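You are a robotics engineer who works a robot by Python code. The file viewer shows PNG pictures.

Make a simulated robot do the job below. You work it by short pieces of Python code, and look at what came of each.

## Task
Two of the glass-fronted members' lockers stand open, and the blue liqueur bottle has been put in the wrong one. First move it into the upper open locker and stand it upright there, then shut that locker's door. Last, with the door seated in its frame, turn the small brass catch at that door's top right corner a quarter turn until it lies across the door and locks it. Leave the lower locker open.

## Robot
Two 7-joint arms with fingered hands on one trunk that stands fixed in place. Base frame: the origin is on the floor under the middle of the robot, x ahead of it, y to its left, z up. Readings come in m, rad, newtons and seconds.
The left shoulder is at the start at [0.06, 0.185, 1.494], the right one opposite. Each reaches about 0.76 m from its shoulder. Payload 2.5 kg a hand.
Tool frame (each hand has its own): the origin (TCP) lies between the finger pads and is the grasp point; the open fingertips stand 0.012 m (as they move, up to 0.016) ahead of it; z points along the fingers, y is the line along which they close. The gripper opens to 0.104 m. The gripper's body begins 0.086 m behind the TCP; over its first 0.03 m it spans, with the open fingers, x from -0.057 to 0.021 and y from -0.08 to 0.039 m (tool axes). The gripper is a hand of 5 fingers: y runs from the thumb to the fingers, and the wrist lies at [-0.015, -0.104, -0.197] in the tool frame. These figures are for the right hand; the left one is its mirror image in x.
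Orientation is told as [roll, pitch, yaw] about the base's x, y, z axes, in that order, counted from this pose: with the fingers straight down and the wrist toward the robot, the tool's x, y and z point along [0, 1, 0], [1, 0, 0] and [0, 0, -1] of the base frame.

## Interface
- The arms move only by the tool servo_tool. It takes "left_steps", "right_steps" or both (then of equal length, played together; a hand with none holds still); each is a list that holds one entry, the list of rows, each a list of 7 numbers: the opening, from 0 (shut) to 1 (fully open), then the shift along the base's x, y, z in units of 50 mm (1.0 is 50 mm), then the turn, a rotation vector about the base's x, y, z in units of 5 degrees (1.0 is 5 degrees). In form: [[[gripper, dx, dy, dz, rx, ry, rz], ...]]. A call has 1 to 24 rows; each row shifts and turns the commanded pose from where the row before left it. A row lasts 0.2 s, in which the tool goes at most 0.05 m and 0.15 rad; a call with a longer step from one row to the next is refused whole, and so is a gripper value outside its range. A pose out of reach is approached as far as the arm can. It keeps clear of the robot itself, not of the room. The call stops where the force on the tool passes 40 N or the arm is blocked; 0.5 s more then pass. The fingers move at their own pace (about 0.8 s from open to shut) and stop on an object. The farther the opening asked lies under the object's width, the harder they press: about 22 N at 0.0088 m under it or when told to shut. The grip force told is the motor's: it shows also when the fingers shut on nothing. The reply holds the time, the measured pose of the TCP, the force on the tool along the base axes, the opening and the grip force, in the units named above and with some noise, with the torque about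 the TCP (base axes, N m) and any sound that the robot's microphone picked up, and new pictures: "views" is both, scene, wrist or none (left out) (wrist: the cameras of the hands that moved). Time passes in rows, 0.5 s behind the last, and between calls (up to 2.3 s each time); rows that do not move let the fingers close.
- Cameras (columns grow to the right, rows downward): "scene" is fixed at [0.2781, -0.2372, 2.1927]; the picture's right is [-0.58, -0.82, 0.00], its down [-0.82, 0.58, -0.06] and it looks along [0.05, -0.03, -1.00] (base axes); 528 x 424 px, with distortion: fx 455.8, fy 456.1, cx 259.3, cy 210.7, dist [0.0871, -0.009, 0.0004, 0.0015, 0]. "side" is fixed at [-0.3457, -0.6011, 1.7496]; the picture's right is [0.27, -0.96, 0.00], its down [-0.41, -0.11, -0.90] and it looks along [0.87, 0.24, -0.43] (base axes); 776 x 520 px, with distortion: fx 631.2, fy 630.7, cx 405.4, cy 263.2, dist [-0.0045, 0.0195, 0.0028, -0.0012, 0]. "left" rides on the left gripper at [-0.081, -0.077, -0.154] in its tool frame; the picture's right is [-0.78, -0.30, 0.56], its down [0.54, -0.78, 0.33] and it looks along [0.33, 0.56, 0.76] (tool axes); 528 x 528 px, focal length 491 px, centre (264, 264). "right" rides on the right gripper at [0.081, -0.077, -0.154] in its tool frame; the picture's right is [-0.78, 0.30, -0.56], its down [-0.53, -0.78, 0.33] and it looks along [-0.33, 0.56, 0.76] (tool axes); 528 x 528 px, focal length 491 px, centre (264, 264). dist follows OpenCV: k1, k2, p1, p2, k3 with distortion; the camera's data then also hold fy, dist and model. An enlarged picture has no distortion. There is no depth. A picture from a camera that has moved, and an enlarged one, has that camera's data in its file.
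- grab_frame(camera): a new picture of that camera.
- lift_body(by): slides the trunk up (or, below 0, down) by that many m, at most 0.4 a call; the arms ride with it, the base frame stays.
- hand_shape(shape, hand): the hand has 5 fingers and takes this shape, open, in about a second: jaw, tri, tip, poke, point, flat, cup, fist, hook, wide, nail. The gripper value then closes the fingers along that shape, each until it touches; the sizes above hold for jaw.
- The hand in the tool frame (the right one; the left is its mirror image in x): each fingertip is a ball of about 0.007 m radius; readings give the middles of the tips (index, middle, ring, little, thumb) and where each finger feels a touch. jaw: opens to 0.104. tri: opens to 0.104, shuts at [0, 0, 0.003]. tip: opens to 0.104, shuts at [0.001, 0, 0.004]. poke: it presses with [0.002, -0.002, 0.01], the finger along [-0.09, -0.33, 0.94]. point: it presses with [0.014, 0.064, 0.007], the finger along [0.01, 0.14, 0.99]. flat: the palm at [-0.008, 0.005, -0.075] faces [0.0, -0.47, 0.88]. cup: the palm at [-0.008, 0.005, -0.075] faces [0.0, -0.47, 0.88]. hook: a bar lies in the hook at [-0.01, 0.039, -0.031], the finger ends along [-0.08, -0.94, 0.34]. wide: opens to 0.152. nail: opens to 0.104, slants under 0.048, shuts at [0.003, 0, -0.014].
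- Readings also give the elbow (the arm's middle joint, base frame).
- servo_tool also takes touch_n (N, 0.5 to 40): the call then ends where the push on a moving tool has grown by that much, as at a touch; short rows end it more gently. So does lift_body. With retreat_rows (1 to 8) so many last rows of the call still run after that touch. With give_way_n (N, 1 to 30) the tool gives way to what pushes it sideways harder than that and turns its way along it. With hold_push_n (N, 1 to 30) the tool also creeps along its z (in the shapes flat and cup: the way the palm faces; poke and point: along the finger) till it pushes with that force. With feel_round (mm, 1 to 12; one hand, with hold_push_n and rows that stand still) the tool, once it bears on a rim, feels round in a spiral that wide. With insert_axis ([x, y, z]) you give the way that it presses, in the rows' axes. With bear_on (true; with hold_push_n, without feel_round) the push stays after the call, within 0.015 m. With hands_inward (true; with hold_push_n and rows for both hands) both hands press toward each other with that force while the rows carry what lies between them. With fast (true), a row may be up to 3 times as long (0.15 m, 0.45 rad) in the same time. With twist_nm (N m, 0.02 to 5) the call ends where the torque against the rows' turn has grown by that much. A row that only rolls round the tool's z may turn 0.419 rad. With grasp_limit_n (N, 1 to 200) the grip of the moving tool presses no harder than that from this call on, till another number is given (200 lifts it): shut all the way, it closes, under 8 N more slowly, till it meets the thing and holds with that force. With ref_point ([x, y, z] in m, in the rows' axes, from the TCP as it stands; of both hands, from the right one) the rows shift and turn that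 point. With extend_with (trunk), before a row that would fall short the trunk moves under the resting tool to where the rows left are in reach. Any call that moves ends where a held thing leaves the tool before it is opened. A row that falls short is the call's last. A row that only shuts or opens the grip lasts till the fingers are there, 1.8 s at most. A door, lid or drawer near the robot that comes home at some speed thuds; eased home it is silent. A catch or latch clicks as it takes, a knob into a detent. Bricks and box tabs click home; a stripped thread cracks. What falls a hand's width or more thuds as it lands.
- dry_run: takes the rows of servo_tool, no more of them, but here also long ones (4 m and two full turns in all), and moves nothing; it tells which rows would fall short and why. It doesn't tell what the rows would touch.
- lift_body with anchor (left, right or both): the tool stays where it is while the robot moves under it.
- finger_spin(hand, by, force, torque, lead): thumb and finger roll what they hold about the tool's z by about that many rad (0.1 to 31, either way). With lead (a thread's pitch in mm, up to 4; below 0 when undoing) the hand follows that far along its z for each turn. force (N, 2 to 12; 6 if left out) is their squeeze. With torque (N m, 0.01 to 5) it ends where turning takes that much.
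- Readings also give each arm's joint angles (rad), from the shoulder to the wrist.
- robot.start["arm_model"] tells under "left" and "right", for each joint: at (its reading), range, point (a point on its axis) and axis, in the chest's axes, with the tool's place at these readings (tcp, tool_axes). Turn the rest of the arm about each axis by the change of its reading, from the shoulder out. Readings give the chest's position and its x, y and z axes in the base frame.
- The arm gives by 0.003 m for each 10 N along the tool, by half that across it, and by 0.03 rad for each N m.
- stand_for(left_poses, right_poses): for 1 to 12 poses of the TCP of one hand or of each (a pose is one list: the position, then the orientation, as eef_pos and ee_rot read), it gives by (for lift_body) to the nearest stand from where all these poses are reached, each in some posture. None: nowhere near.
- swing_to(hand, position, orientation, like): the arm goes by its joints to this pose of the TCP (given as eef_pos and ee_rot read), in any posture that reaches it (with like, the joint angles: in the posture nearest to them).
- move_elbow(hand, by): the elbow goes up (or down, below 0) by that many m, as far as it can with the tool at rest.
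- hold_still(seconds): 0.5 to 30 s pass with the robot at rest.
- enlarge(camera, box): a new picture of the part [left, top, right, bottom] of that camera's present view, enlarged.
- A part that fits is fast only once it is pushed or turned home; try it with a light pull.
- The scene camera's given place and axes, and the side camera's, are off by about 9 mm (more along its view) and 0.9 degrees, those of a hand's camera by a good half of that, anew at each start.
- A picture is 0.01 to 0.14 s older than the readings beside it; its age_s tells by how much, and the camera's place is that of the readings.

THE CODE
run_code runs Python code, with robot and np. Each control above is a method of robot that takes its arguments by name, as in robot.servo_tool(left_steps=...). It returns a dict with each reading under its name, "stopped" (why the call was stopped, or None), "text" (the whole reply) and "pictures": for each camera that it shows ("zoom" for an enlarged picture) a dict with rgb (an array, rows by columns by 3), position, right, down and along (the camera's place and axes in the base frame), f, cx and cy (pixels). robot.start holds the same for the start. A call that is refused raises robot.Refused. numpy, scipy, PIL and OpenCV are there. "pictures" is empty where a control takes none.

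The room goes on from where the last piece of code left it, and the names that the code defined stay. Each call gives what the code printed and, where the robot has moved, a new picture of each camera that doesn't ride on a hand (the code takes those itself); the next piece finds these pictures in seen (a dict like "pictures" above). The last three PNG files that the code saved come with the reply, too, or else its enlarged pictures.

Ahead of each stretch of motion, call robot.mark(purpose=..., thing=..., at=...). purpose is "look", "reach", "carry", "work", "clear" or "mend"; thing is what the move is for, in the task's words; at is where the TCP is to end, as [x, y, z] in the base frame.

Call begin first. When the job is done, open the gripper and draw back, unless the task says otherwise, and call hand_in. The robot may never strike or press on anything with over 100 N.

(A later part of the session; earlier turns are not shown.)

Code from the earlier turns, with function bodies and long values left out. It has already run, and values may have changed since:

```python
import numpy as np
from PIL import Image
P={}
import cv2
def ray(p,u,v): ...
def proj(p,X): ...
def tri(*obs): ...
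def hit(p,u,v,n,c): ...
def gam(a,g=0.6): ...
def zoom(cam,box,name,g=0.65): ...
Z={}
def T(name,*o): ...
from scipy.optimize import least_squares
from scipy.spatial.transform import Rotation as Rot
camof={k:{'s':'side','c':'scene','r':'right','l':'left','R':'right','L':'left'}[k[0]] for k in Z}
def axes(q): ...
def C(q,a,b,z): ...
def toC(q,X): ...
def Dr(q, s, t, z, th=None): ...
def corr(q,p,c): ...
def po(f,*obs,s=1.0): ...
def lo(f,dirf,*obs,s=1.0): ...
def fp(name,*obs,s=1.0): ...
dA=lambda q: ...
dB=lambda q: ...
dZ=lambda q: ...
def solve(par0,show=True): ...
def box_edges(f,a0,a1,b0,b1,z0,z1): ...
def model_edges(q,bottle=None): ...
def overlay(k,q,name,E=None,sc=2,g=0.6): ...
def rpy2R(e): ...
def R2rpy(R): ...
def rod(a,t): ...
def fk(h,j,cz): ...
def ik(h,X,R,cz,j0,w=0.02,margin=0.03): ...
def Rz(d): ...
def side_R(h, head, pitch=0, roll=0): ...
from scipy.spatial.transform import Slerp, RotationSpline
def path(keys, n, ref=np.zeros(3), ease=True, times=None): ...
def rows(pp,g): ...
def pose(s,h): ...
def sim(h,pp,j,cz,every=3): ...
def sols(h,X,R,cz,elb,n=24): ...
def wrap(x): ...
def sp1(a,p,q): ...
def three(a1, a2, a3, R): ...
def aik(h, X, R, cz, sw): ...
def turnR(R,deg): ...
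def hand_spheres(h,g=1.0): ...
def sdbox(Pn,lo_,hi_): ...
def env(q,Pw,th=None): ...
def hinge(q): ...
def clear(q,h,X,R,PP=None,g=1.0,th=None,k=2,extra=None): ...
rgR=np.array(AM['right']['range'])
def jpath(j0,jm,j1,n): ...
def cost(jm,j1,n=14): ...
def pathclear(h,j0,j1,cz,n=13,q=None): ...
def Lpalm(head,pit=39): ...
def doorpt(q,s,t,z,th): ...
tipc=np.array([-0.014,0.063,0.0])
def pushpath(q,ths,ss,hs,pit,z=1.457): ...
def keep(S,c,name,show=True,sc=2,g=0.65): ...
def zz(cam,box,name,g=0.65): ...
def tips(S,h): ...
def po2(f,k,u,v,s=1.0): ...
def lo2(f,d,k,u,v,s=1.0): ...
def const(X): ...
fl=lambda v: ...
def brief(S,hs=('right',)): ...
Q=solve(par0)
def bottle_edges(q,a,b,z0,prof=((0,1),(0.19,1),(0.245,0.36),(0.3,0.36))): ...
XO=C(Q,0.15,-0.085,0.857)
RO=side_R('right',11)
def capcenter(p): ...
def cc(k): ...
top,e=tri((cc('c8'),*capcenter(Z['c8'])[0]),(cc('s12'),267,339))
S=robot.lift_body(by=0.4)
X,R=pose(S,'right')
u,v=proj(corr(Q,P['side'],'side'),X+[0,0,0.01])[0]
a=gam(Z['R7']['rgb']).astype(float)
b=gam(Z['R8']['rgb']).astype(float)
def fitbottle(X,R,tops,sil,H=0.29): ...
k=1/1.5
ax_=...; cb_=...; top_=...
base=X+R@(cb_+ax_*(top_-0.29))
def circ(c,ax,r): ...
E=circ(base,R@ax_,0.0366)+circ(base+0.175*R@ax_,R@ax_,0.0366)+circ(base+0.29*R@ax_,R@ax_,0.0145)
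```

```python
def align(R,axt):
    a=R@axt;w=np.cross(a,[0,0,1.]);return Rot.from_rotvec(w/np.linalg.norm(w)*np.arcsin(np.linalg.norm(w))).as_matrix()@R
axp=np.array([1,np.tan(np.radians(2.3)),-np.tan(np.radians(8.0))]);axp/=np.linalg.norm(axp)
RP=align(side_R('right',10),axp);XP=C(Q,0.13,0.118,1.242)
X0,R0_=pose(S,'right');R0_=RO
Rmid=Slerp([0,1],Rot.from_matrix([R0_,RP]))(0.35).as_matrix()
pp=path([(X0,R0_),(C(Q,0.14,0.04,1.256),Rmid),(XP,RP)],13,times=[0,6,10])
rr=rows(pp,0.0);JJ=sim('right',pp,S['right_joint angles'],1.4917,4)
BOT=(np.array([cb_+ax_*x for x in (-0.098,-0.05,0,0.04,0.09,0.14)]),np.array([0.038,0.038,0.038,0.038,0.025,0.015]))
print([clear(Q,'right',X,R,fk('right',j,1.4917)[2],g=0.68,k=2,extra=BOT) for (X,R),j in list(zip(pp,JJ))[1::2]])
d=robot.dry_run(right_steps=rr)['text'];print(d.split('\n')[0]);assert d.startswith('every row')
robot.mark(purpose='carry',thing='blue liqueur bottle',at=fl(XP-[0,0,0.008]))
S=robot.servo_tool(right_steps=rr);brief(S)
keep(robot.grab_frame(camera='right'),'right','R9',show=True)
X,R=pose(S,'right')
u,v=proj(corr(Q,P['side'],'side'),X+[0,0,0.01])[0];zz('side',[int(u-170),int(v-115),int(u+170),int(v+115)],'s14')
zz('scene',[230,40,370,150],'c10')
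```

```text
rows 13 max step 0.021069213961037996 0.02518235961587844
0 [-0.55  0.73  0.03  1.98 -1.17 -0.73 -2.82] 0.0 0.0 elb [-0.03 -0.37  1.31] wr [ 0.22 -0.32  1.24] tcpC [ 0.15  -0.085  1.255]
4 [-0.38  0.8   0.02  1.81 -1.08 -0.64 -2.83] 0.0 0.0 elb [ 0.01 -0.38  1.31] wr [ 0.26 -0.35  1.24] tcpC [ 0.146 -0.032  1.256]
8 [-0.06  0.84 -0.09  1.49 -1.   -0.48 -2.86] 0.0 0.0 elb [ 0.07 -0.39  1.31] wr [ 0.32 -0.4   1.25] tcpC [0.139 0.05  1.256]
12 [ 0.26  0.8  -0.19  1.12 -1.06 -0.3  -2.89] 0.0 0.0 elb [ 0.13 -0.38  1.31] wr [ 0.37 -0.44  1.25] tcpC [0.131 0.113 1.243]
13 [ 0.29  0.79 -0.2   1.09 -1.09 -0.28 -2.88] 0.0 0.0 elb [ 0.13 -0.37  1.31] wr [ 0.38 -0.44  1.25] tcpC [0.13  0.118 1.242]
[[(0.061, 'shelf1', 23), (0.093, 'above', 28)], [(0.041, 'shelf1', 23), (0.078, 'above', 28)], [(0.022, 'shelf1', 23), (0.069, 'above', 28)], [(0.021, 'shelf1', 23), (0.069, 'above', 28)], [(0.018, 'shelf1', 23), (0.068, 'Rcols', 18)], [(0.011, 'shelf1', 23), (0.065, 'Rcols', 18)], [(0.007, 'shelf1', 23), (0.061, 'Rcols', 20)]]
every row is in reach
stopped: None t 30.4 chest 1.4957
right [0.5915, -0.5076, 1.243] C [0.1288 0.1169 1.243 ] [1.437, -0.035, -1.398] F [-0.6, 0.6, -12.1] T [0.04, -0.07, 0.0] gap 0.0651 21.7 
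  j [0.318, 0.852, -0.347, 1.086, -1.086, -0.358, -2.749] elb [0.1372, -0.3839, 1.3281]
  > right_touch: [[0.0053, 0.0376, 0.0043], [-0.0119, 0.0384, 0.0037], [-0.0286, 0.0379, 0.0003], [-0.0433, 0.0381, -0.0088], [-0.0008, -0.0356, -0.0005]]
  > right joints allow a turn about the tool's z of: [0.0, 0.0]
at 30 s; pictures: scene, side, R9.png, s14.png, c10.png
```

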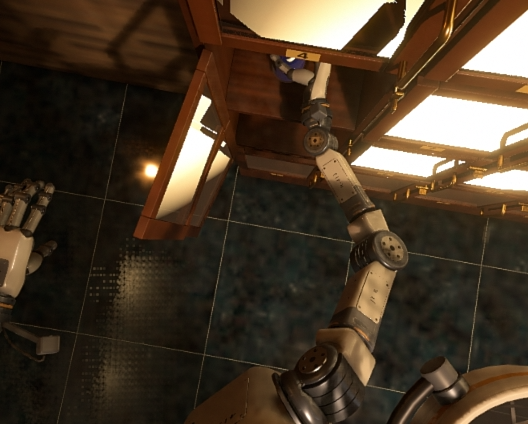

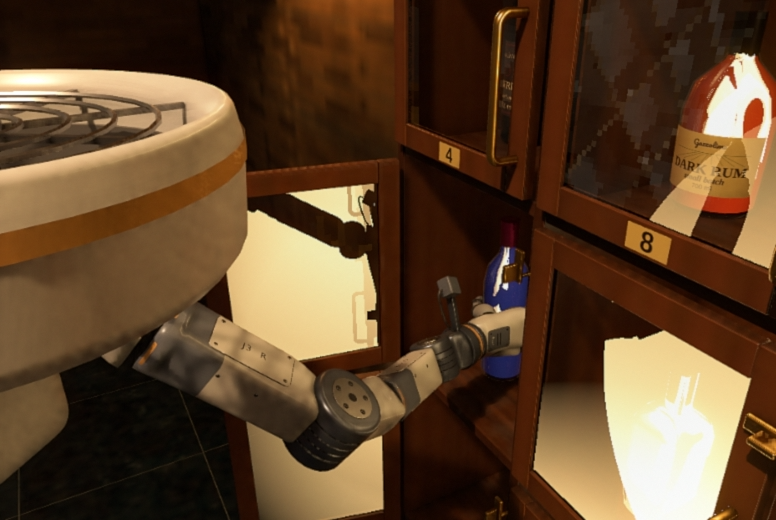

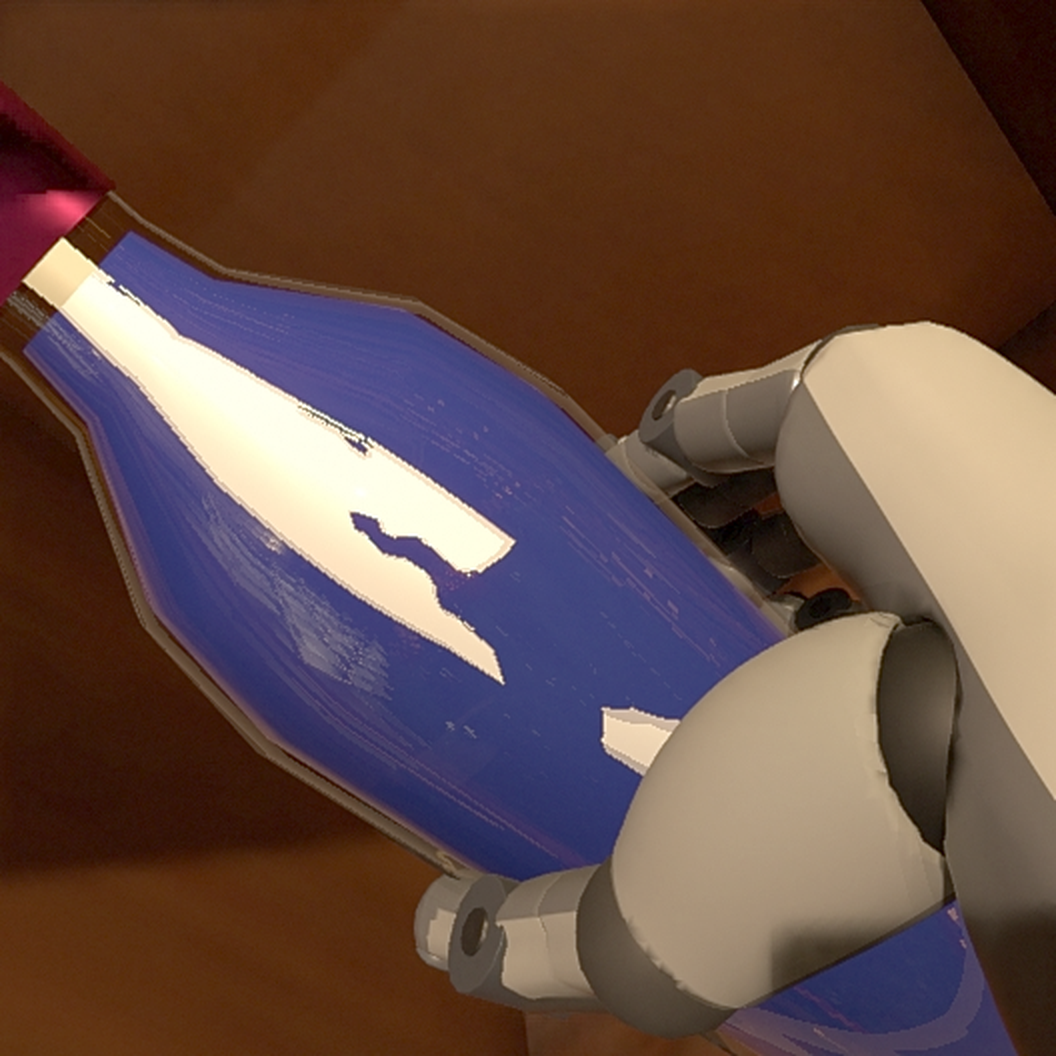

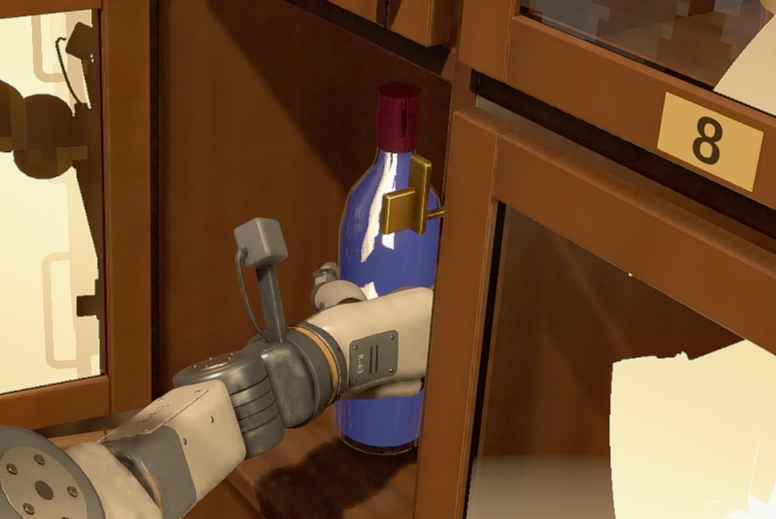

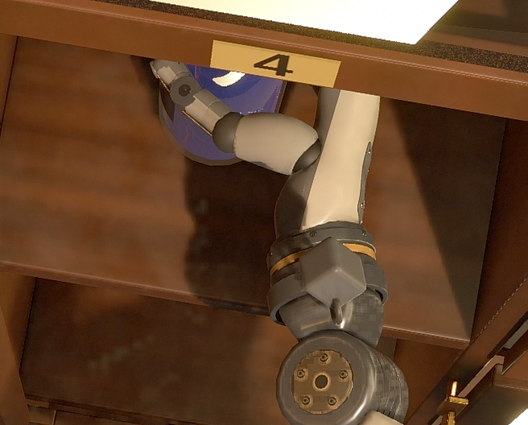

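```python
cb_,ax_,top_=fitbottle(X,R,[('s14',399,91)],[('s14',339,235),('s14',335,425),('c10',160,122),('c10',281,105),('R9',566/2,395/2),('R9',780/2,615/2),('R9',270/2,757/2),('R9',450/2,872/2),('R9',730/2,1048/2)])
print('world axis deg',np.degrees(R@ax_)[:2],'base',toC(Q,X+R@(cb_+ax_*(top_-0.285))))
tilt=np.degrees(np.linalg.norm((R@ax_)[:2]));assert tilt<2.5
robot.mark(purpose='carry',thing='blue liqueur bottle',at=fl(X-[0,0,0.009]))
S=robot.servo_tool(right_steps=[[[0,0,0,-0.05,0,0,0]]+[[0,0,0,-0.028,0,0,0]]*10],touch_n=7);brief(S)
```

```text
centre [ 0.0017 -0.0068] tilt deg y,z [ 0.3992 -8.3058] top 0.14828583249318927 r 0.03767688195507488 res [-0.1  0.  -0.3  0.2 -1.  -0.4  0.3  0.7 -1.  -0.4  0.3  1.4  0.3  0.1
 -0.4]
world axis deg [-0.8505  1.4858] base [0.1363 0.1183 1.1073]
stopped: stopped in row 10 (right hand): the force on the tool changed by as much as was asked; the commanded pose now lies on the row's line, as far along as the tool got t 32.9 chest 1.4956
right [0.5902, -0.5083, 1.235] C [0.1302 0.1165 1.235 ] [1.436, -0.042, -1.397] F [0.2, -0.5, -7.8] T [-0.02, -0.06, 0.04] gap 0.0648 22.0 
  j [0.321, 0.827, -0.34, 1.049, -1.185, -0.351, -2.674] elb [0.1367, -0.3763, 1.3249]
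  > right_touch: [[0.0056, 0.0386, 0.0038], [-0.0117, 0.0389, 0.0042], [-0.0276, 0.0385, 0.0002], [-0.0452, 0.0378, -0.0095], [-0.0002, -0.035, 0.0]]
  > right joints allow a turn about the tool's z of: [0.0, 0.0]
  > stopped in row 10 (right hand): the force on the tool changed by as much as was asked; the commanded pose now lies on the row's line, as far along as the tool got
at 33 s; pictures: scene, side
```

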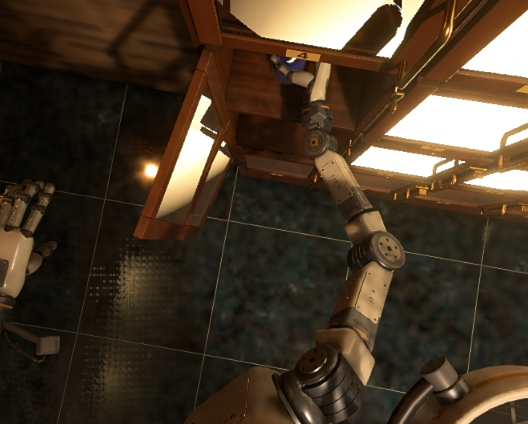

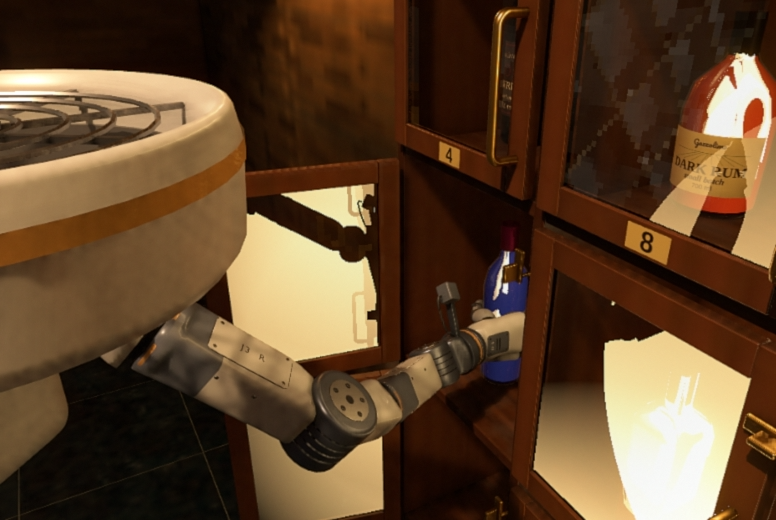

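```python
X,R=pose(S,'right')
robot.mark(purpose='carry',thing='blue liqueur bottle',at=fl(X-[0,0,0.002]))
S=robot.servo_tool(right_steps=[[[0,0,0,-0.022,0,0,0],[0,0,0,-0.022,0,0,0]]]);brief(S)
assert S['right_force'][2]>-6.5
robot.mark(purpose='clear',thing='blue liqueur bottle',at=fl(X-[0,0,0.002]))
S=robot.servo_tool(right_steps=[[[g,0,0,0,0,0,0] for g in (0.6,0.68,0.8,1.0)]]);brief(S)
keep(robot.grab_frame(camera='right'),'right','R10',show=True)
X,R=pose(S,'right')
u,v=proj(corr(Q,P['side'],'side'),X+[0,0,0.01])[0];zz('side',[int(u-170),int(v-115),int(u+170),int(v+115)],'s15')
zz('scene',[230,40,370,150],'c11')
```

```text
stopped: None t 33.6 chest 1.4947
right [0.5913, -0.5083, 1.234] C [0.1295 0.1172 1.234 ] [1.439, -0.041, -1.397] F [0.8, -1.3, -5.0] T [-0.06, -0.05, 0.04] gap 0.0673 22.2 
  j [0.325, 0.824, -0.34, 1.042, -1.203, -0.349, -2.658] elb [0.1372, -0.3796, 1.3213]
  > right_touch: [[0.0058, 0.039, 0.0039], [-0.0115, 0.0384, 0.0043], [-0.0276, 0.0382, -0.0006], [-0.0438, 0.0371, -0.01], [-0.0004, -0.0351, -0.0003]]
  > right joints allow a turn about the tool's z of: [0.0, 0.0]
stopped: None t 36.5 chest 1.495
right [0.5914, -0.5083, 1.2345] C [0.1294 0.1173 1.2345] [1.437, -0.039, -1.397] F [-0.1, 0.6, -0.7] T [0.0, -0.01, -0.03] gap 0.104 0.0 
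  j [0.328, 0.824, -0.342, 1.037, -1.197, -0.346, -2.663] elb [0.1386, -0.3798, 1.3234]
  > left_mean force: [-0.18, 0.12, 0.21]
  > right_mean force: [0.44, -0.59, -1.37]
  > right joints allow a turn about the tool's z of: [0.0, 0.0]
at 36 s; pictures: scene, side, R10.png, s15.png, c11.png
```

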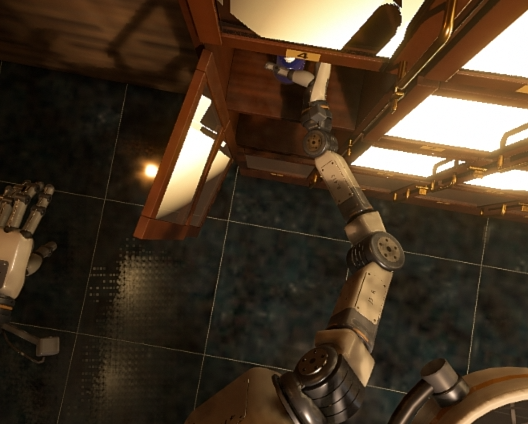

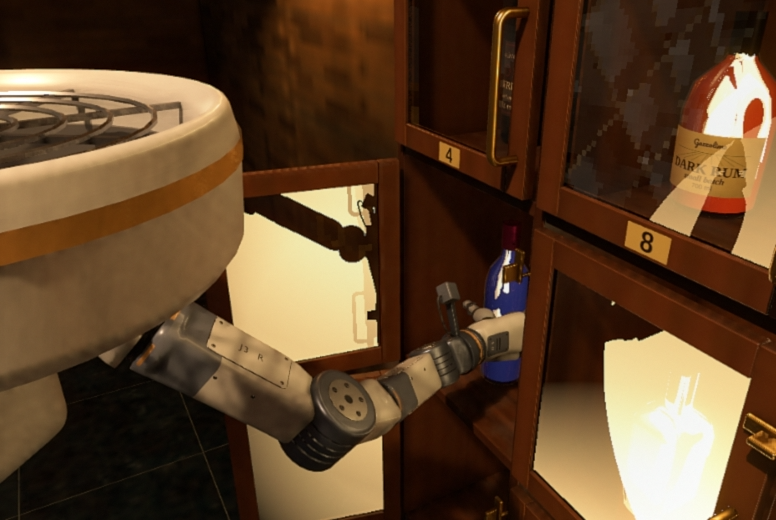

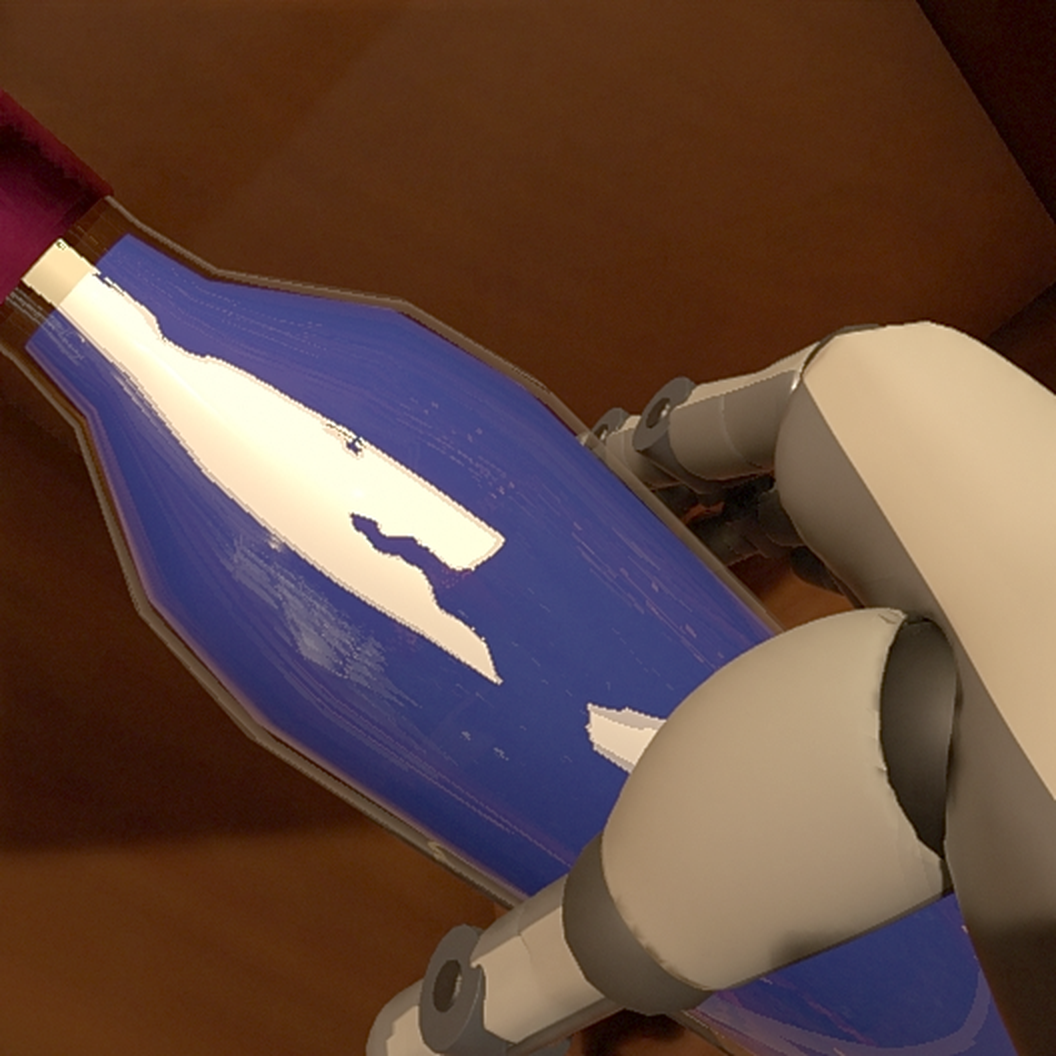

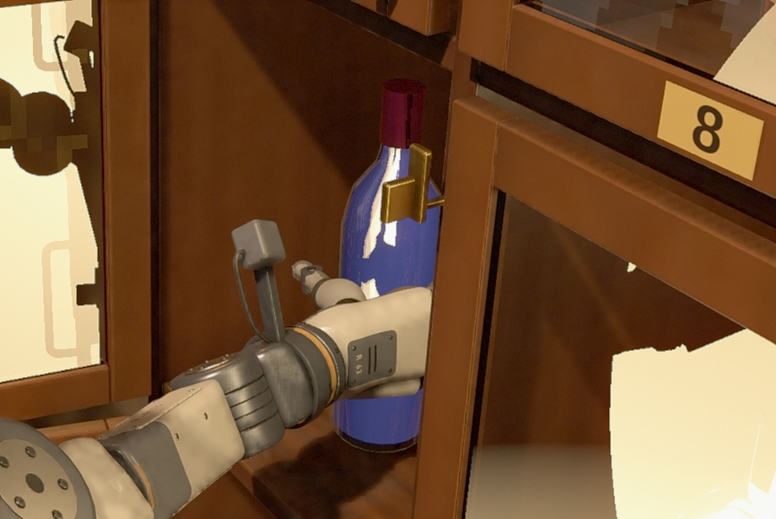

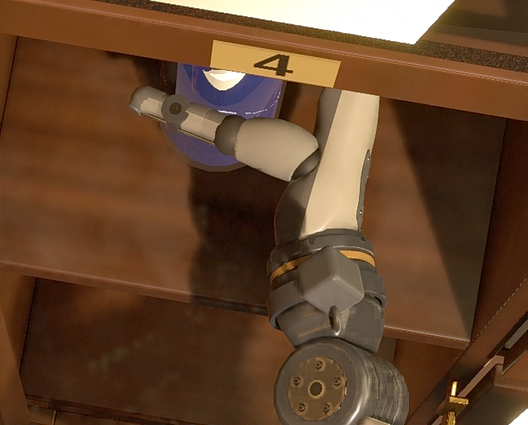

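```python
Sput=S
Xc=C(Q,Q['ca'],-0.046,Q['cz']);hd0=np.degrees(Q['phi'])
def bestturn(Rc,cz,angs=(0,-30,-60,-95)):
    sws=np.arange(0.2,2.5,0.1);M=np.full((len(angs),len(sws)),-9.);JJ={}
    for i,d in enumerate(angs):
        for k,sw in enumerate(sws):
            c=[o for o in aik('right',Xc,turnR(Rc,d),cz,sw) if o[1][5]<0 and o[1][6]<0 and o[1][0]<2.0]
            if c: o=max(c,key=lambda o:o[0]);M[i,k]=o[0];JJ[i,k]=o[1]
    ks=M.argmax(1);return M.max(1),sws[ks],[JJ.get((i,k)) for i,k in enumerate(ks)]
for cz in (1.495,1.545):
  for roll,pit,yaw in [(0,p,y) for p in (0,-15,-25,-35) for y in (-10,0,15)]+[(180,0,0),(180,15,0),(180,0,-10)]:
    m,sw,J=bestturn(side_R('right',hd0+yaw,pit,roll),cz)
    if m.min()>-0.05: print(cz,roll,pit,yaw,np.round(m,2),np.round(sw,1),np.round(J[0],1),np.round(J[-1],1))
```

```text
1.495 0 -15 0 [ 0.04 -0.03  0.16  0.53] [1.4 1.9 0.2 0.2] [-0.3  1.2  0.   2.1 -0.7 -1.9 -3. ] [-0.1  0.1  1.1  1.9  2.3 -0.6 -1.9]
1.495 0 -15 15 [0.21 0.19 0.39 0.38] [1.6 2.2 0.2 0.2] [-0.9  1.2  0.5  2.2 -0.7 -1.7 -2.8] [-0.1  0.2  1.2  2.1  1.4 -0.5 -0.9]
1.495 0 -25 -10 [0.01 0.02 0.21 0.37] [1.2 0.2 0.5 0.2] [-0.   1.  -0.2  1.9 -1.  -2.  -3. ] [-0.1  0.3  1.2  1.7  2.5 -0.9 -2. ]
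1.495 0 -25 0 [0.12 0.07 0.28 0.62] [1.3 0.2 0.5 0.2] [-0.3  1.  -0.1  2.  -0.9 -1.9 -2.9] [-0.1  0.2  1.2  1.8  2.2 -0.8 -1.7]
1.495 0 -25 15 [0.35 0.22 0.5  0.5 ] [1.5 0.2 0.2 0.2] [-0.7  1.1  0.2  2.1 -0.9 -1.6 -2.7] [-0.1  0.2  1.2  2.   1.6 -0.7 -1. ]
1.495 0 -35 -10 [0.11 0.37 0.33 0.43] [1.  0.2 0.8 0.2] [-0.   0.8 -0.1  1.7 -1.3 -1.8 -2.9] [-0.1  0.4  1.2  1.5  2.4 -1.1 -1.9]
1.495 0 -35 0 [0.22 0.43 0.4  0.63] [1.1 0.3 0.8 0.2] [-0.2  0.9 -0.   1.8 -1.2 -1.7 -2.8] [-0.1  0.3  1.2  1.7  2.2 -1.  -1.6]
1.495 0 -35 15 [0.44 0.54 0.48 0.64] [1.3 0.5 1.  0.2] [-0.5  0.9  0.1  1.9 -1.2 -1.6 -2.6] [-0.1  0.3  1.3  1.9  1.8 -0.9 -1.1]
1.495 180 0 0 [0.4  0.33 0.25 0.19] [0.2 0.2 0.2 0.6] [-0.1  0.4  1.3  2.1  1.4 -1.2 -2.2] [-0.1  0.8  0.8  2.3  0.4 -1.8 -2.7]
1.495 180 15 0 [0.42 0.33 0.26 0.23] [0.2 0.3 0.7 1.3] [-0.1  0.5  1.3  2.1  1.2 -1.4 -1.8] [-0.8  1.3  1.   2.3  0.6 -1.8 -1.9]
1.495 180 0 -10 [0.27 0.21 0.16 0.12] [0.2 0.2 0.2 0.5] [-0.1  0.3  1.2  2.2  1.1 -1.1 -2. ] [-0.1  0.6  0.8  2.4  0.3 -1.6 -2.8]
1.545 0 -15 0 [ 0.09 -0.01  0.19  0.41] [1.3 1.8 0.3 0.2] [-0.3  1.  -0.1  2.  -0.9 -1.9 -2.9] [-0.1  0.1  1.1  1.8  2.4 -0.7 -2.1]
1.545 0 -15 15 [0.34 0.1  0.33 0.49] [1.6 2.3 0.2 0.3] [-0.7  1.1  0.2  2.1 -0.8 -1.7 -2.7] [-0.2  0.1  1.1  2.   1.8 -0.4 -1.4]
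1.545 0 -25 -10 [0.09 0.2  0.23 0.31] [1.1 0.2 0.5 0.2] [-0.   0.8 -0.2  1.7 -1.1 -1.9 -2.9] [-0.1  0.2  1.2  1.5  2.6 -1.1 -2.2]
1.545 0 -25 0 [0.21 0.3  0.3  0.52] [1.2 0.2 0.6 0.2] [-0.2  0.9 -0.1  1.8 -1.1 -1.8 -2.8] [-0.1  0.2  1.2  1.7  2.3 -0.9 -1.9]
1.545 0 -25 15 [0.41 0.47 0.34 0.61] [1.4 0.3 0.2 0.4] [-0.5  1.   0.1  1.9 -1.1 -1.6 -2.6] [-0.3  0.2  1.1  1.9  2.  -0.6 -1.4]
1.545 0 -35 -10 [0.28 0.45 0.35 0.38] [0.2 0.3 0.9 0.2] [ 0.1  0.2  0.4  1.6 -1.9 -1.3 -2.7] [-0.   0.3  1.2  1.4  2.5 -1.2 -2. ]
1.545 0 -35 0 [0.37 0.52 0.41 0.55] [0.2 0.4 0.9 0.2] [-0.   0.2  0.5  1.7 -1.9 -1.1 -2.6] [-0.1  0.3  1.2  1.5  2.3 -1.1 -1.8]
1.545 0 -35 15 [0.55 0.59 0.5  0.69] [0.3 0.6 1.1 0.4] [-0.2  0.1  0.6  1.8 -1.9 -0.8 -2.4] [-0.3  0.3  1.2  1.8  2.1 -0.8 -1.4]
1.545 180 0 0 [0.47 0.35 0.25 0.19] [0.2 0.2 0.2 0.5] [-0.1  0.2  1.3  2.   1.4 -1.1 -2.4] [-0.1  0.6  0.8  2.3  0.3 -1.7 -2.8]
1.545 180 15 0 [0.44 0.32 0.24 0.23] [0.2 0.2 0.3 1. ] [-0.1  0.4  1.3  2.1  1.3 -1.3 -2. ] [-0.3  1.   0.5  2.3  0.2 -1.8 -2.1]
1.545 180 0 -10 [0.34 0.26 0.19 0.15] [0.2 0.2 0.2 0.5] [-0.1  0.2  1.2  2.2  1.2 -1.  -2.2] [-0.2  0.4  0.8  2.4  0.2 -1.4 -2.8]
at 36 s; pictures: none, as the robot has not moved
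```

```python
r_,n_=axes(Q);d0=C(Q,0,0,0)@n_
for k,u,v in (('s5',515,484),('s6',426,27),('s6',398,361),('c4',360,188)): print(k,toC(Q,hit(cc(k),u,v,n_,d0-Q['td'])))
print('handle4 bar',toC(Q,tri((cc('s6'),346,345),(cc('c2'),262,205))[0]))
# bottle now
Xr,Rr=pose(Sput,'right')
cb2,ax2,top2=fitbottle(Xr,Rr,[('s15',404,87)],[('s15',339,235),('s15',335,425),('c11',162,122),('c11',282,105),('R10',550/2,392/2),('R10',775/2,620/2),('R10',250/2,737/2),('R10',510/2,905/2),('R10',730/2,1045/2)])
Bput=Xr+Rr@cb2;print('bottle',toC(Q,Bput),np.degrees(Rr@ax2)[:2])
RS=side_R('right',hd0,0,180)
for a,b,z in ((0.40,-0.11,1.40),(0.39,-0.10,1.38),(0.40,-0.12,1.34)):
    XS=C(Q,a,b,z)
    for sw in (0.1,0.4,0.7):
        c=[o for o in aik('right',XS,RS,1.495,sw) if o[1][5]<0 and o[1][0]<2 and o[0]>-0.2]
        if c: print(a,b,z,sw,round(c[0][0],2),np.round(c[0][1],2))
```

```text
s5 [ 0.635  -0.0226  1.3115]
s6 [ 0.2966 -0.0226  1.7092]
s6 [ 0.2951 -0.0226  1.5488]
c4 [ 0.5763 -0.0226  1.047 ]
handle4 bar [ 0.2959 -0.0601  1.5616]
centre [ 0.0028 -0.0033] tilt deg y,z [ 1.3089 -6.3422] top 0.14865287703688485 r 0.03791053108665096 res [-0.4 -0.  -1.1  1.6 -1.5 -0.7  0.2  0.9 -1.5 -0.4  0.5  1.1  0.4  0.5
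 -0.3]
bottle [0.1337 0.1177 1.2351] [1.1673 1.1524]
0.4 -0.11 1.4 0.1 0.44 [-0.12  0.29  1.67  2.07  1.61 -1.47 -2.34]
0.4 -0.11 1.4 0.4 0.44 [-0.39  0.27  1.58  2.07  1.76 -1.21 -2.37]
0.4 -0.11 1.4 0.7 0.44 [-0.65  0.28  1.49  2.07  1.95 -0.96 -2.46]
0.39 -0.1 1.38 0.1 0.46 [-0.1   0.24  1.61  2.05  1.58 -1.44 -2.42]
0.39 -0.1 1.38 0.4 0.46 [-0.36  0.24  1.51  2.05  1.73 -1.18 -2.44]
0.39 -0.1 1.38 0.7 0.46 [-0.62  0.27  1.41  2.05  1.92 -0.93 -2.51]
0.4 -0.12 1.34 0.1 0.43 [-0.1   0.13  1.67  2.    1.63 -1.5  -2.57]
0.4 -0.12 1.34 0.4 0.39 [-0.35  0.12  1.54  2.    1.79 -1.24 -2.61]
0.4 -0.12 1.34 0.7 0.31 [-0.6   0.15  1.4   2.    1.99 -1.   -2.7 ]
at 36 s; pictures: none, as the robot has not moved
```

```python
X0,R0_=pose(S,'right');zt=R0_[:,2].copy();zt[2]=0;zt/=np.linalg.norm(zt)
XW=C(Q,0.205,-0.085,1.24);RW=side_R('right',7,0)
pp1=path([(X0,R0_),(X0-0.045*zt-0.002*R0_[:,1],R0_),(C(Q,0.198,0.01,1.238),side_R('right',9,4)),(XW,RW)],12,times=[0,3,6,10])
rr1=rows(pp1,1.0);JJ=sim('right',pp1,S['right_joint angles'],1.495,12)
Pn,r=hand_spheres('right')
for (X,R),j in list(zip(pp1,JJ))[::1]:
    Pw=X+Pn@R.T;db=np.linalg.norm((Pw-Bput)[:,:2],axis=1)-r-Q['br']
    print(np.round(toC(Q,X),3),clear(Q,'right',X,R,fk('right',j,1.495)[2],k=1),'bottle',round(db.min(),3),db.argmin())
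XS=C(Q,0.39,-0.11,1.39)
jS=[o for o in aik('right',XS,RS,1.495,0.4) if o[1][5]<0 and o[1][0]<2 and o[0]>0][0][1]
for t in np.linspace(0,1,9):
    j=JJ[-1]+t*(jS-JJ[-1]);X,R,PP,_=fk('right',j,1.495);print(np.round(toC(Q,X),3),np.round(toC(Q,PP[5]),2),clear(Q,'right',X,R,PP,k=1))
```

```text
rows 12 max step 0.0353244384011396 0.03121122329600945
0 [ 0.32  0.83 -0.34  1.04 -1.19 -0.35 -2.66] 0.0 0.0 elb [ 0.14 -0.38  1.32] wr [ 0.38 -0.44  1.24] tcpC [0.129 0.117 1.234]
12 [-0.71  0.89  0.01  1.93 -1.23 -0.92 -2.55] 0.0 0.0 elb [-0.03 -0.39  1.35] wr [ 0.19 -0.34  1.23] tcpC [ 0.205 -0.085  1.24 ]
[0.129 0.117 1.234] [(0.062, 'Rcols', 20)] bottle 0.012 0
[0.132 0.116 1.234] [(0.061, 'Rcols', 20)] bottle 0.012 0
[0.138 0.113 1.234] [(0.059, 'Rcols', 20)] bottle 0.013 0
[0.148 0.106 1.234] [(0.05, 'Rcols', 18)] bottle 0.014 0
[0.162 0.092 1.234] [(0.038, 'Rcols', 18)] bottle 0.019 0
[0.177 0.071 1.235] [(0.03, 'Rcols', 17)] bottle 0.029 0
[0.19  0.038 1.237] [(0.023, 'Rcols', 17)] bottle 0.047 0
[0.199 0.007 1.238] [(0.03, 'Rcols', 15)] bottle 0.069 0
[ 0.204 -0.02   1.239] [(0.037, 'Rcols', 15)] bottle 0.09 1
[ 0.207 -0.047  1.239] [(0.041, 'Rcols', 14)] bottle 0.111 1
[ 0.207 -0.066  1.24 ] [(0.051, 'Rcols', 14)] bottle 0.126 1
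[ 0.206 -0.079  1.24 ] [(0.06, 'Rcols', 14)] bottle 0.136 1
[ 0.205 -0.085  1.24 ] [(0.065, 'Rcols', 8)] bottle 0.14 1
[ 0.205 -0.085  1.24 ] [ 0.29 -0.29  1.23] [(0.065, 'Rcols', 8)]
[ 0.272 -0.035  1.262] [ 0.29 -0.26  1.26] [(-0.01, 'Rcols', 0)]
[ 0.334 -0.014  1.266] [ 0.3  -0.23  1.29] [(-0.017, 'Rcols', 0)]
[ 0.378 -0.012  1.259] [ 0.33 -0.22  1.32] [(-0.015, 'Rdoors', 4)]
[ 0.398 -0.02   1.252] [ 0.36 -0.22  1.35] [(-0.018, 'Rdoors', 1)]
[ 0.399 -0.033  1.258] [ 0.39 -0.22  1.38] [(-0.004, 'Rdoors', 1)]
[ 0.391 -0.05   1.284] [ 0.43 -0.24  1.39] [(0.011, 'Rdoors', 1)]
[ 0.386 -0.073  1.33 ] [ 0.46 -0.27  1.4 ] [(0.036, 'Rdoors', 1)]
[ 0.39 -0.11  1.39] [ 0.49 -0.31  1.41] [(0.047, 'catchU', 1)]
at 36 s; pictures: none, as the robot has not moved
```

```python
def hermite(keys,times,n):
    return path(keys,n,times=times)
best=[]
for (hm,pm,zm,bm) in ((20,-15,1.27,-0.115),(25,-25,1.29,-0.11),(10,-10,1.26,-0.115),(30,0,1.26,-0.115)):
    keys=[(X0,R0_),(X0-0.04*zt-0.002*R0_[:,1],R0_),(C(Q,0.175,0.02,1.237),side_R('right',9,4)),(C(Q,0.19,-0.08,1.24),side_R('right',3,-3,8)),
          (C(Q,0.29,bm,zm),side_R('right',hd0+hm,pm,85)),(C(Q,0.365,-0.12,1.34),side_R('right',hd0+5,-6,150)),(XS,RS)]
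    pp=path(keys,40,times=[0,2.5,5,8.5,20,29,34])
    j=np.array(S['right_joint angles']);cl=[];mg=[];err=0;cbm=9
    for X,R in pp:
        j,ep,er=ik('right',X,R,1.495,j);err=max(err,ep);cl.append(clear(Q,'right',X,R,fk('right',j,1.495)[2],k=1)[0]);mg.append(np.minimum(j-rgR[:,0],rgR[:,1]-j).min())
        Pw=X+Pn@R.T;cbm=min(cbm,(np.linalg.norm((Pw-Bput)[:,:2],axis=1)-r-Q['br']).min())
    print((hm,pm,zm,bm),'err',round(err,4),'mg',round(min(mg),2),min(cl),min(cl[14:]),round(cbm,3),np.round(j,2))
    rows(pp,1.0);print(robot.dry_run(right_steps=rows(pp[::2],1.0))['text'].split('\n')[0])
```

```text
(20, -15, 1.27, -0.115) err 0.0013 mg 0.03 (0.037, 'Rcols', 17) (0.047, 'catchU', 1) 0.012 [-0.77  0.27  1.4   2.09  2.04 -0.81 -2.55]
rows 40 max step 0.03157698199511371 0.1255012790676245
rows 20 max step 0.05995878798133241 0.2502194649464518
every row is in reach
(25, -25, 1.29, -0.11) err 0.0034 mg 0.03 (0.036, 'Rcols', 17) (0.047, 'catchU', 1) 0.012 [-0.72  0.26  1.42  2.09  1.99 -0.86 -2.51]
rows 40 max step 0.03164667138460689 0.12552534433792947
rows 20 max step 0.0600095397011577 0.25032974331952634
every row is in reach
(10, -10, 1.26, -0.115) err 0.0 mg 0.03 (0.037, 'Rcols', 17) (0.047, 'catchU', 1) 0.012 [-0.89  0.29  1.36  2.09  2.17 -0.71 -2.63]
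rows 40 max step 0.031577599330639194 0.12688133287366957
rows 20 max step 0.059959407507097655 0.2533036774144282
every row is in reach
(30, 0, 1.26, -0.115) err 0.0038 mg 0.03 (0.037, 'Rcols', 17) (0.047, 'catchU', 1) 0.012 [-0.69  0.26  1.43  2.09  1.97 -0.89 -2.5 ]
rows 40 max step 0.031577599330639194 0.12674845490320383
rows 20 max step 0.059959407507097655 0.2529277183882963
every row is in reach
at 36 s; pictures: scene, side
```

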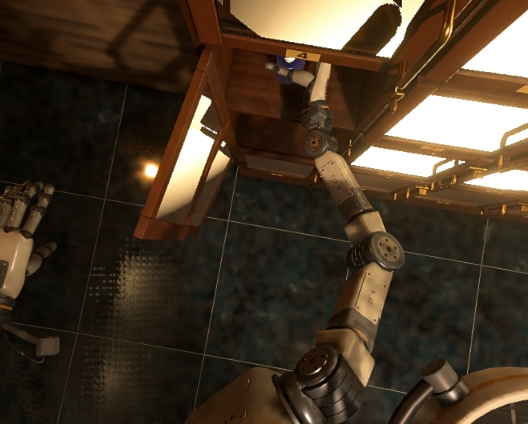

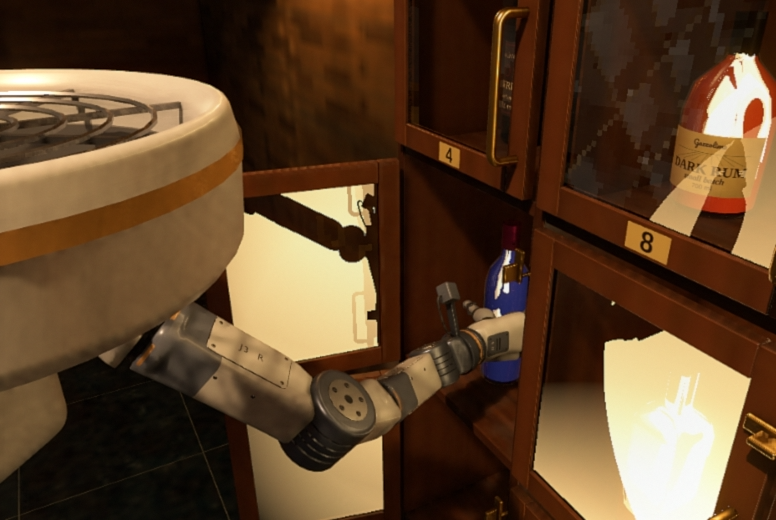

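```python
hm,pm,zm,bm=12,-12,1.24,-0.11
keys=[(X0,R0_),(X0-0.04*zt-0.002*R0_[:,1],R0_),(C(Q,0.175,0.02,1.237),side_R('right',9,4)),(C(Q,0.19,-0.08,1.236),side_R('right',3,-3,8)),
          (C(Q,0.30,bm,zm),side_R('right',hd0+hm,pm,85)),(C(Q,0.37,-0.115,1.33),side_R('right',hd0+4,-6,150)),(XS,RS)]
ppW=path(keys,38,times=[0,3,6,10,21,30,35])
JJ=sim('right',ppW,S['right_joint angles'],1.495,4)
print(min(clear(Q,'right',X,R,fk('right',j,1.495)[2],k=1)[0] for (X,R),j in zip(ppW,JJ)))
rows(ppW,1.0)
ext=[(C(Q,Q['ca'],-0.08,Q['cz']),RS),(Xc,RS)]+[(Xc,turnR(RS,d)) for d in (-25,-50,-75,-100)]+[(Xc-0.08*n_,turnR(RS,-92))]
print(robot.dry_run(right_steps=rows(ppW[:1]+ppW[2:-1:3]+ppW[-1:]+ext,1.0))['text'].split('\n')[0])
print([np.round(toC(Q,X),3) for X,R in ppW[12:17]])
```

```text
0 [ 0.32  0.83 -0.34  1.04 -1.19 -0.35 -2.66] 0.0 0.0 elb [ 0.14 -0.38  1.32] wr [ 0.38 -0.44  1.24] tcpC [0.129 0.117 1.234]
4 [ 0.16  0.91 -0.29  1.19 -1.12 -0.4  -2.66] 0.0 0.0 elb [ 0.11 -0.39  1.33] wr [ 0.35 -0.44  1.24] tcpC [0.155 0.098 1.234]
8 [-0.32  0.97 -0.13  1.63 -1.05 -0.7  -2.62] 0.0 0.0 elb [ 0.03 -0.41  1.34] wr [ 0.27 -0.39  1.23] tcpC [0.177 0.007 1.237]
12 [-0.6   0.82 -0.06  1.95 -1.12 -0.97 -2.56] 0.0 0.0 elb [-0.03 -0.38  1.33] wr [ 0.2  -0.31  1.23] tcpC [ 0.195 -0.084  1.236]
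16 [-0.71  0.69  0.04  2.08 -1.   -1.01 -2.34] 0.0 0.0 elb [-0.06 -0.36  1.32] wr [ 0.18 -0.3   1.24] tcpC [ 0.235 -0.104  1.237]
20 [-0.85  0.62  0.26  2.22 -0.66 -0.9  -2.09] 0.0 0.0 elb [-0.09 -0.34  1.34] wr [ 0.16 -0.31  1.28] tcpC [ 0.277 -0.108  1.238]
24 [-1.08  0.57  0.58  2.28 -0.23 -0.57 -1.82] 0.0 0.0 elb [-0.13 -0.34  1.38] wr [ 0.13 -0.35  1.31] tcpC [ 0.313 -0.112  1.245]
28 [-1.12  0.37  0.95  2.24  1.27 -0.33 -2.78] 0.0 0.0 elb [-0.16 -0.3   1.38] wr [ 0.08 -0.41  1.35] tcpC [ 0.347 -0.116  1.286]
32 [-0.76  0.21  1.28  2.13  1.79 -0.85 -2.91] 0.0 0.0 elb [-0.12 -0.26  1.3 ] wr [ 0.05 -0.45  1.38] tcpC [ 0.372 -0.115  1.336]
36 [-0.76  0.26  1.39  2.1   2.   -0.84 -2.61] 0.0 0.0 elb [-0.11 -0.27  1.31] wr [ 0.03 -0.47  1.4 ] tcpC [ 0.388 -0.111  1.381]
38 [-0.76  0.27  1.41  2.09  2.03 -0.82 -2.54] 0.0 0.0 elb [-0.11 -0.28  1.31] wr [ 0.03 -0.47  1.4 ] tcpC [ 0.39 -0.11  1.39]
(0.036, 'Rcols', 17)
rows 38 max step 0.02960658724937212 0.1443642599333903
rows 20 max step 0.08080064618848977 0.43633231299858255
right hand would fall short: row 20 (row 20: joint 4 at its end (1 is at the shoulder); short by 0.036 m and 0.052 rad; the last pose is in reach with the trunk moved by -0.1 m; with extend_with the robot looks for a place from which the rows are in reach)
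[array([ 0.195, -0.084,  1.236]), array([ 0.204, -0.092,  1.236]), array([ 0.215, -0.097,  1.236]), array([ 0.225, -0.101,  1.236]), array([ 0.235, -0.104,  1.237])]
at 36 s; pictures: scene, side
```

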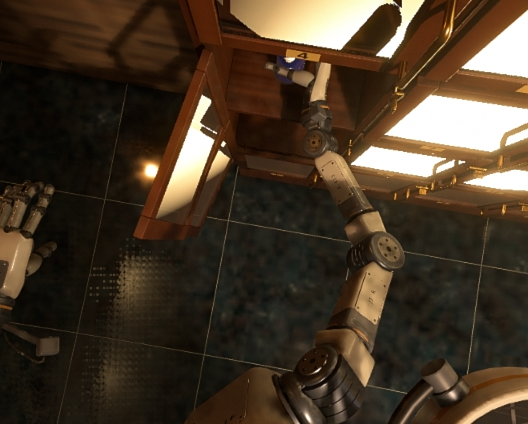

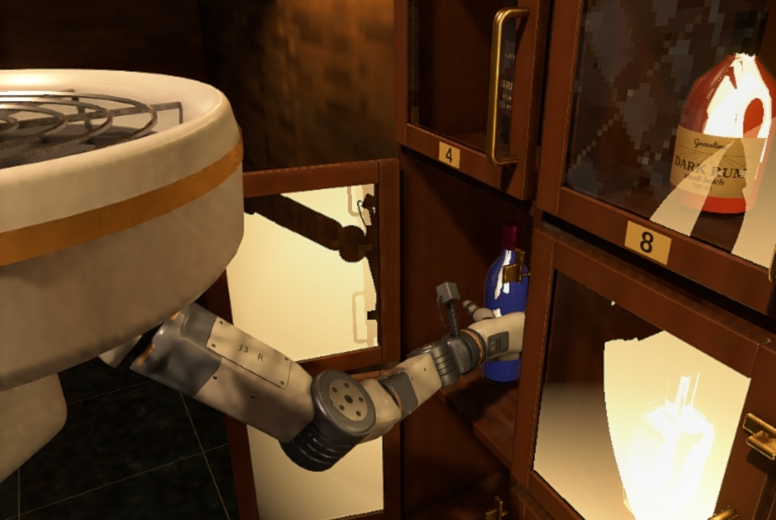

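```python
for hm,pm,zm,bm,p2 in ((5,5,1.25,-0.105,8),(0,0,1.26,-0.105,5),(0,10,1.25,-0.10,12),(-8,5,1.26,-0.10,10)):
    keys=[(X0,R0_),(X0-0.04*zt-0.002*R0_[:,1],R0_),(C(Q,0.175,0.02,1.237),side_R('right',9,4)),(C(Q,0.19,-0.08,1.236),side_R('right',3,0,8)),
          (C(Q,0.29,bm,zm),side_R('right',hd0+hm,pm,85)),(C(Q,0.37,-0.11,1.34),side_R('right',hd0,p2,148)),(XS,RS)]
    ppW=path(keys,38,times=[0,3,6,10,21.5,30,35])
    j=np.array(S['right_joint angles']);J=[];err=0
    for X,R in ppW: j,ep,er=ik('right',X,R,1.495,j);J.append(j);err=max(err,ep)
    J=np.array(J);print((hm,pm,zm,bm,p2),'err',round(err,4),'j4max',J[:,3].max().round(2),'j6',J[14:,5].max().round(2),J[14:,5].min().round(2),'j7min',J[:,6].min().round(2),'dj',np.abs(np.diff(J,axis=0)).max().round(2),min(clear(Q,'right',X,R,k=1)[0] for X,R in ppW[12:]))
    rows(ppW,1.0);print(robot.dry_run(right_steps=rows(ppW[::2],1.0))['text'].split('\n')[0])
```

```text
(5, 5, 1.25, -0.105, 8) err 0.0 j4max 2.4 j6 -1.05 -1.3 j7min -2.67 dj 0.17 (0.047, 'catchU', 1)
rows 38 max step 0.02988947863951924 0.15436715256958988
rows 19 max step 0.05896980560216704 0.3072327003295422
every row is in reach
(0, 0, 1.26, -0.105, 5) err 0.0 j4max 2.44 j6 -1.06 -1.32 j7min -2.67 dj 0.2 (0.047, 'catchU', 1)
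rows 38 max step 0.02988947863951924 0.1543258363853748
rows 19 max step 0.05896980560216704 0.3070917929919141
every row is in reach
(0, 10, 1.25, -0.1, 12) err 0.0 j4max 2.37 j6 -1.07 -1.69 j7min -2.67 dj 0.14 (0.047, 'catchU', 1)
rows 38 max step 0.02996323797235569 0.1614166540350258
rows 19 max step 0.059102009295785074 0.3215189511229344
every row is in reach
(-8, 5, 1.26, -0.1, 10) err 0.0 j4max 2.41 j6 -1.08 -1.75 j7min -2.67 dj 0.18 (0.047, 'catchU', 1)
rows 38 max step 0.02996323797235569 0.16433243812657616
rows 19 max step 0.059102009295785074 0.3285157684246749
every row is in reach
at 36 s; pictures: scene, side
```

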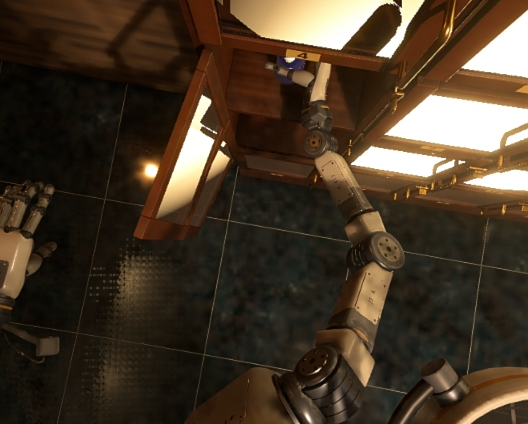

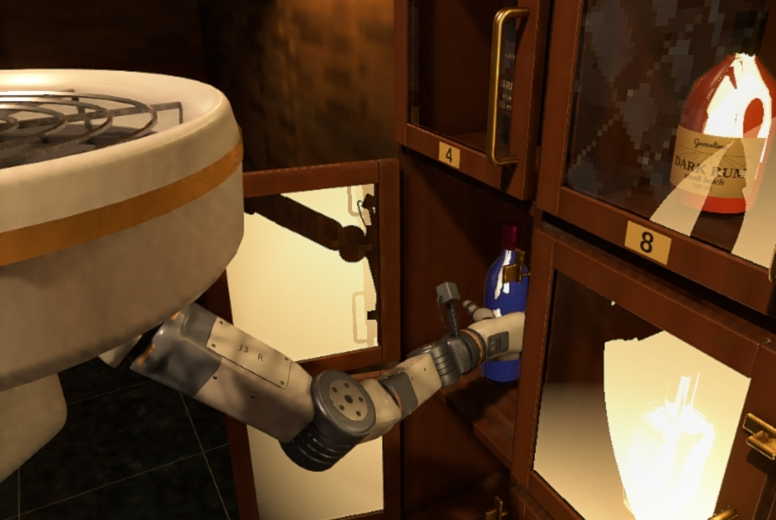

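```python
XS=C(Q,0.395,-0.105,1.395)
keys=[(X0,R0_),(X0-0.04*zt-0.002*R0_[:,1],R0_),(C(Q,0.175,0.02,1.237),side_R('right',9,4)),(C(Q,0.19,-0.075,1.236),side_R('right',3,0,8)),(C(Q,0.23,-0.10,1.238),side_R('right',-14,2,38))]
pp=path(keys,16,times=[0,2.7,5.4,9,14])
rr=rows(pp,1.0)
print(min(clear(Q,'right',X,R,k=1)[0] for X,R in pp),min((np.linalg.norm((X+Pn@R.T-Bput)[:,:2],axis=1)-r-Q['br']).min() for X,R in pp))
d=robot.dry_run(right_steps=rr)['text'];assert d.startswith('every row')
robot.mark(purpose='clear',thing='blue liqueur bottle',at=fl(pp[-1][0]))
S=robot.servo_tool(right_steps=rr);brief(S)
keep(robot.grab_frame(camera='right'),'right','R11')
assert S['stopped'] is None
robot.mark(purpose='reach',thing="upper locker's door",at=fl(doorpt(Q,0.26,0.02,1.461,Q['th'])-Lpalm(-78,50)@tipc))
S=robot.hand_shape(shape='point',hand='left')
robot.mark(purpose='reach',thing='small brass catch',at=fl(XS))
S=robot.hand_shape(shape='tri',hand='right');print(S['text'])
zz('side',[380,190,600,420],'s16')
```

```text
rows 16 max step 0.03417833036831896 0.14131756278284044
(0.037, 'Rcols', 17) 0.011751692124867388
stopped: None t 39.9 chest 1.495
right [0.3655, -0.4264, 1.2367] C [ 0.23   -0.1009  1.2367] [1.529, 0.666, -1.834] F [0.0, 0.2, 0.0] T [-0.02, 0.0, -0.02] gap 0.104 0.1 
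  j [-0.688, 0.794, 0.115, 2.248, -0.497, -1.169, -2.662] elb [-0.0421, -0.3799, 1.3383]
  > right joints allow a turn about the tool's z of: [1.222, -1.222]
clock: 42.4
left_eef_pos: [0.517, 0.0441, 1.4261]
left_ee_rot: [0.006, -0.664, -0.834]
left_force: [0.0, -0.7, 0.3]
left_ft_torque: [-0.01, 0.0, 0.04]
left_finger_gap: 0.0
left_gripper_force: 0.2
left_shape: point
left_fingertips: [[-0.0134, 0.0588, 0.0029], [0.0096, -0.0075, -0.0585], [0.0246, -0.0103, -0.0623], [0.0373, -0.0102, -0.0669], [-0.0179, 0.0311, -0.0249]]
left_joint angles: [1.669, 1.002, -1.607, 1.941, 1.278, -0.305, 0.367]
left_elbow: [0.223, 0.4028, 1.5089]
right_eef_pos: [0.3656, -0.4263, 1.2366]
right_ee_rot: [1.529, 0.665, -1.833]
right_force: [0.1, -0.4, 0.2]
right_ft_torque: [-0.02, -0.02, 0.0]
right_finger_gap: 0.1028
right_gripper_force: 0.0
right_shape: tri
right_fingertips: [[0.009, 0.0565, 0.0037], [-0.0089, 0.0589, 0.0036], [-0.0256, -0.008, -0.0497], [-0.0371, -0.0095, -0.056], [0.0, -0.0591, 0.0023]]
right_joint angles: [-0.688, 0.794, 0.115, 2.246, -0.499, -1.168, -2.662]
right_elbow: [-0.0421, -0.3799, 1.3383]
trunk travel left (down, up): [-0.89, 0.05]
chest position: [-0.0002, 0.0006, 1.495]
chest axes: [[1.0, 0.0, 0.0], [0.0, 1.0, 0.0], [0.0, 0.0, 1.0]]
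at 42 s; pictures: scene, side, R11.png, s16.png
```

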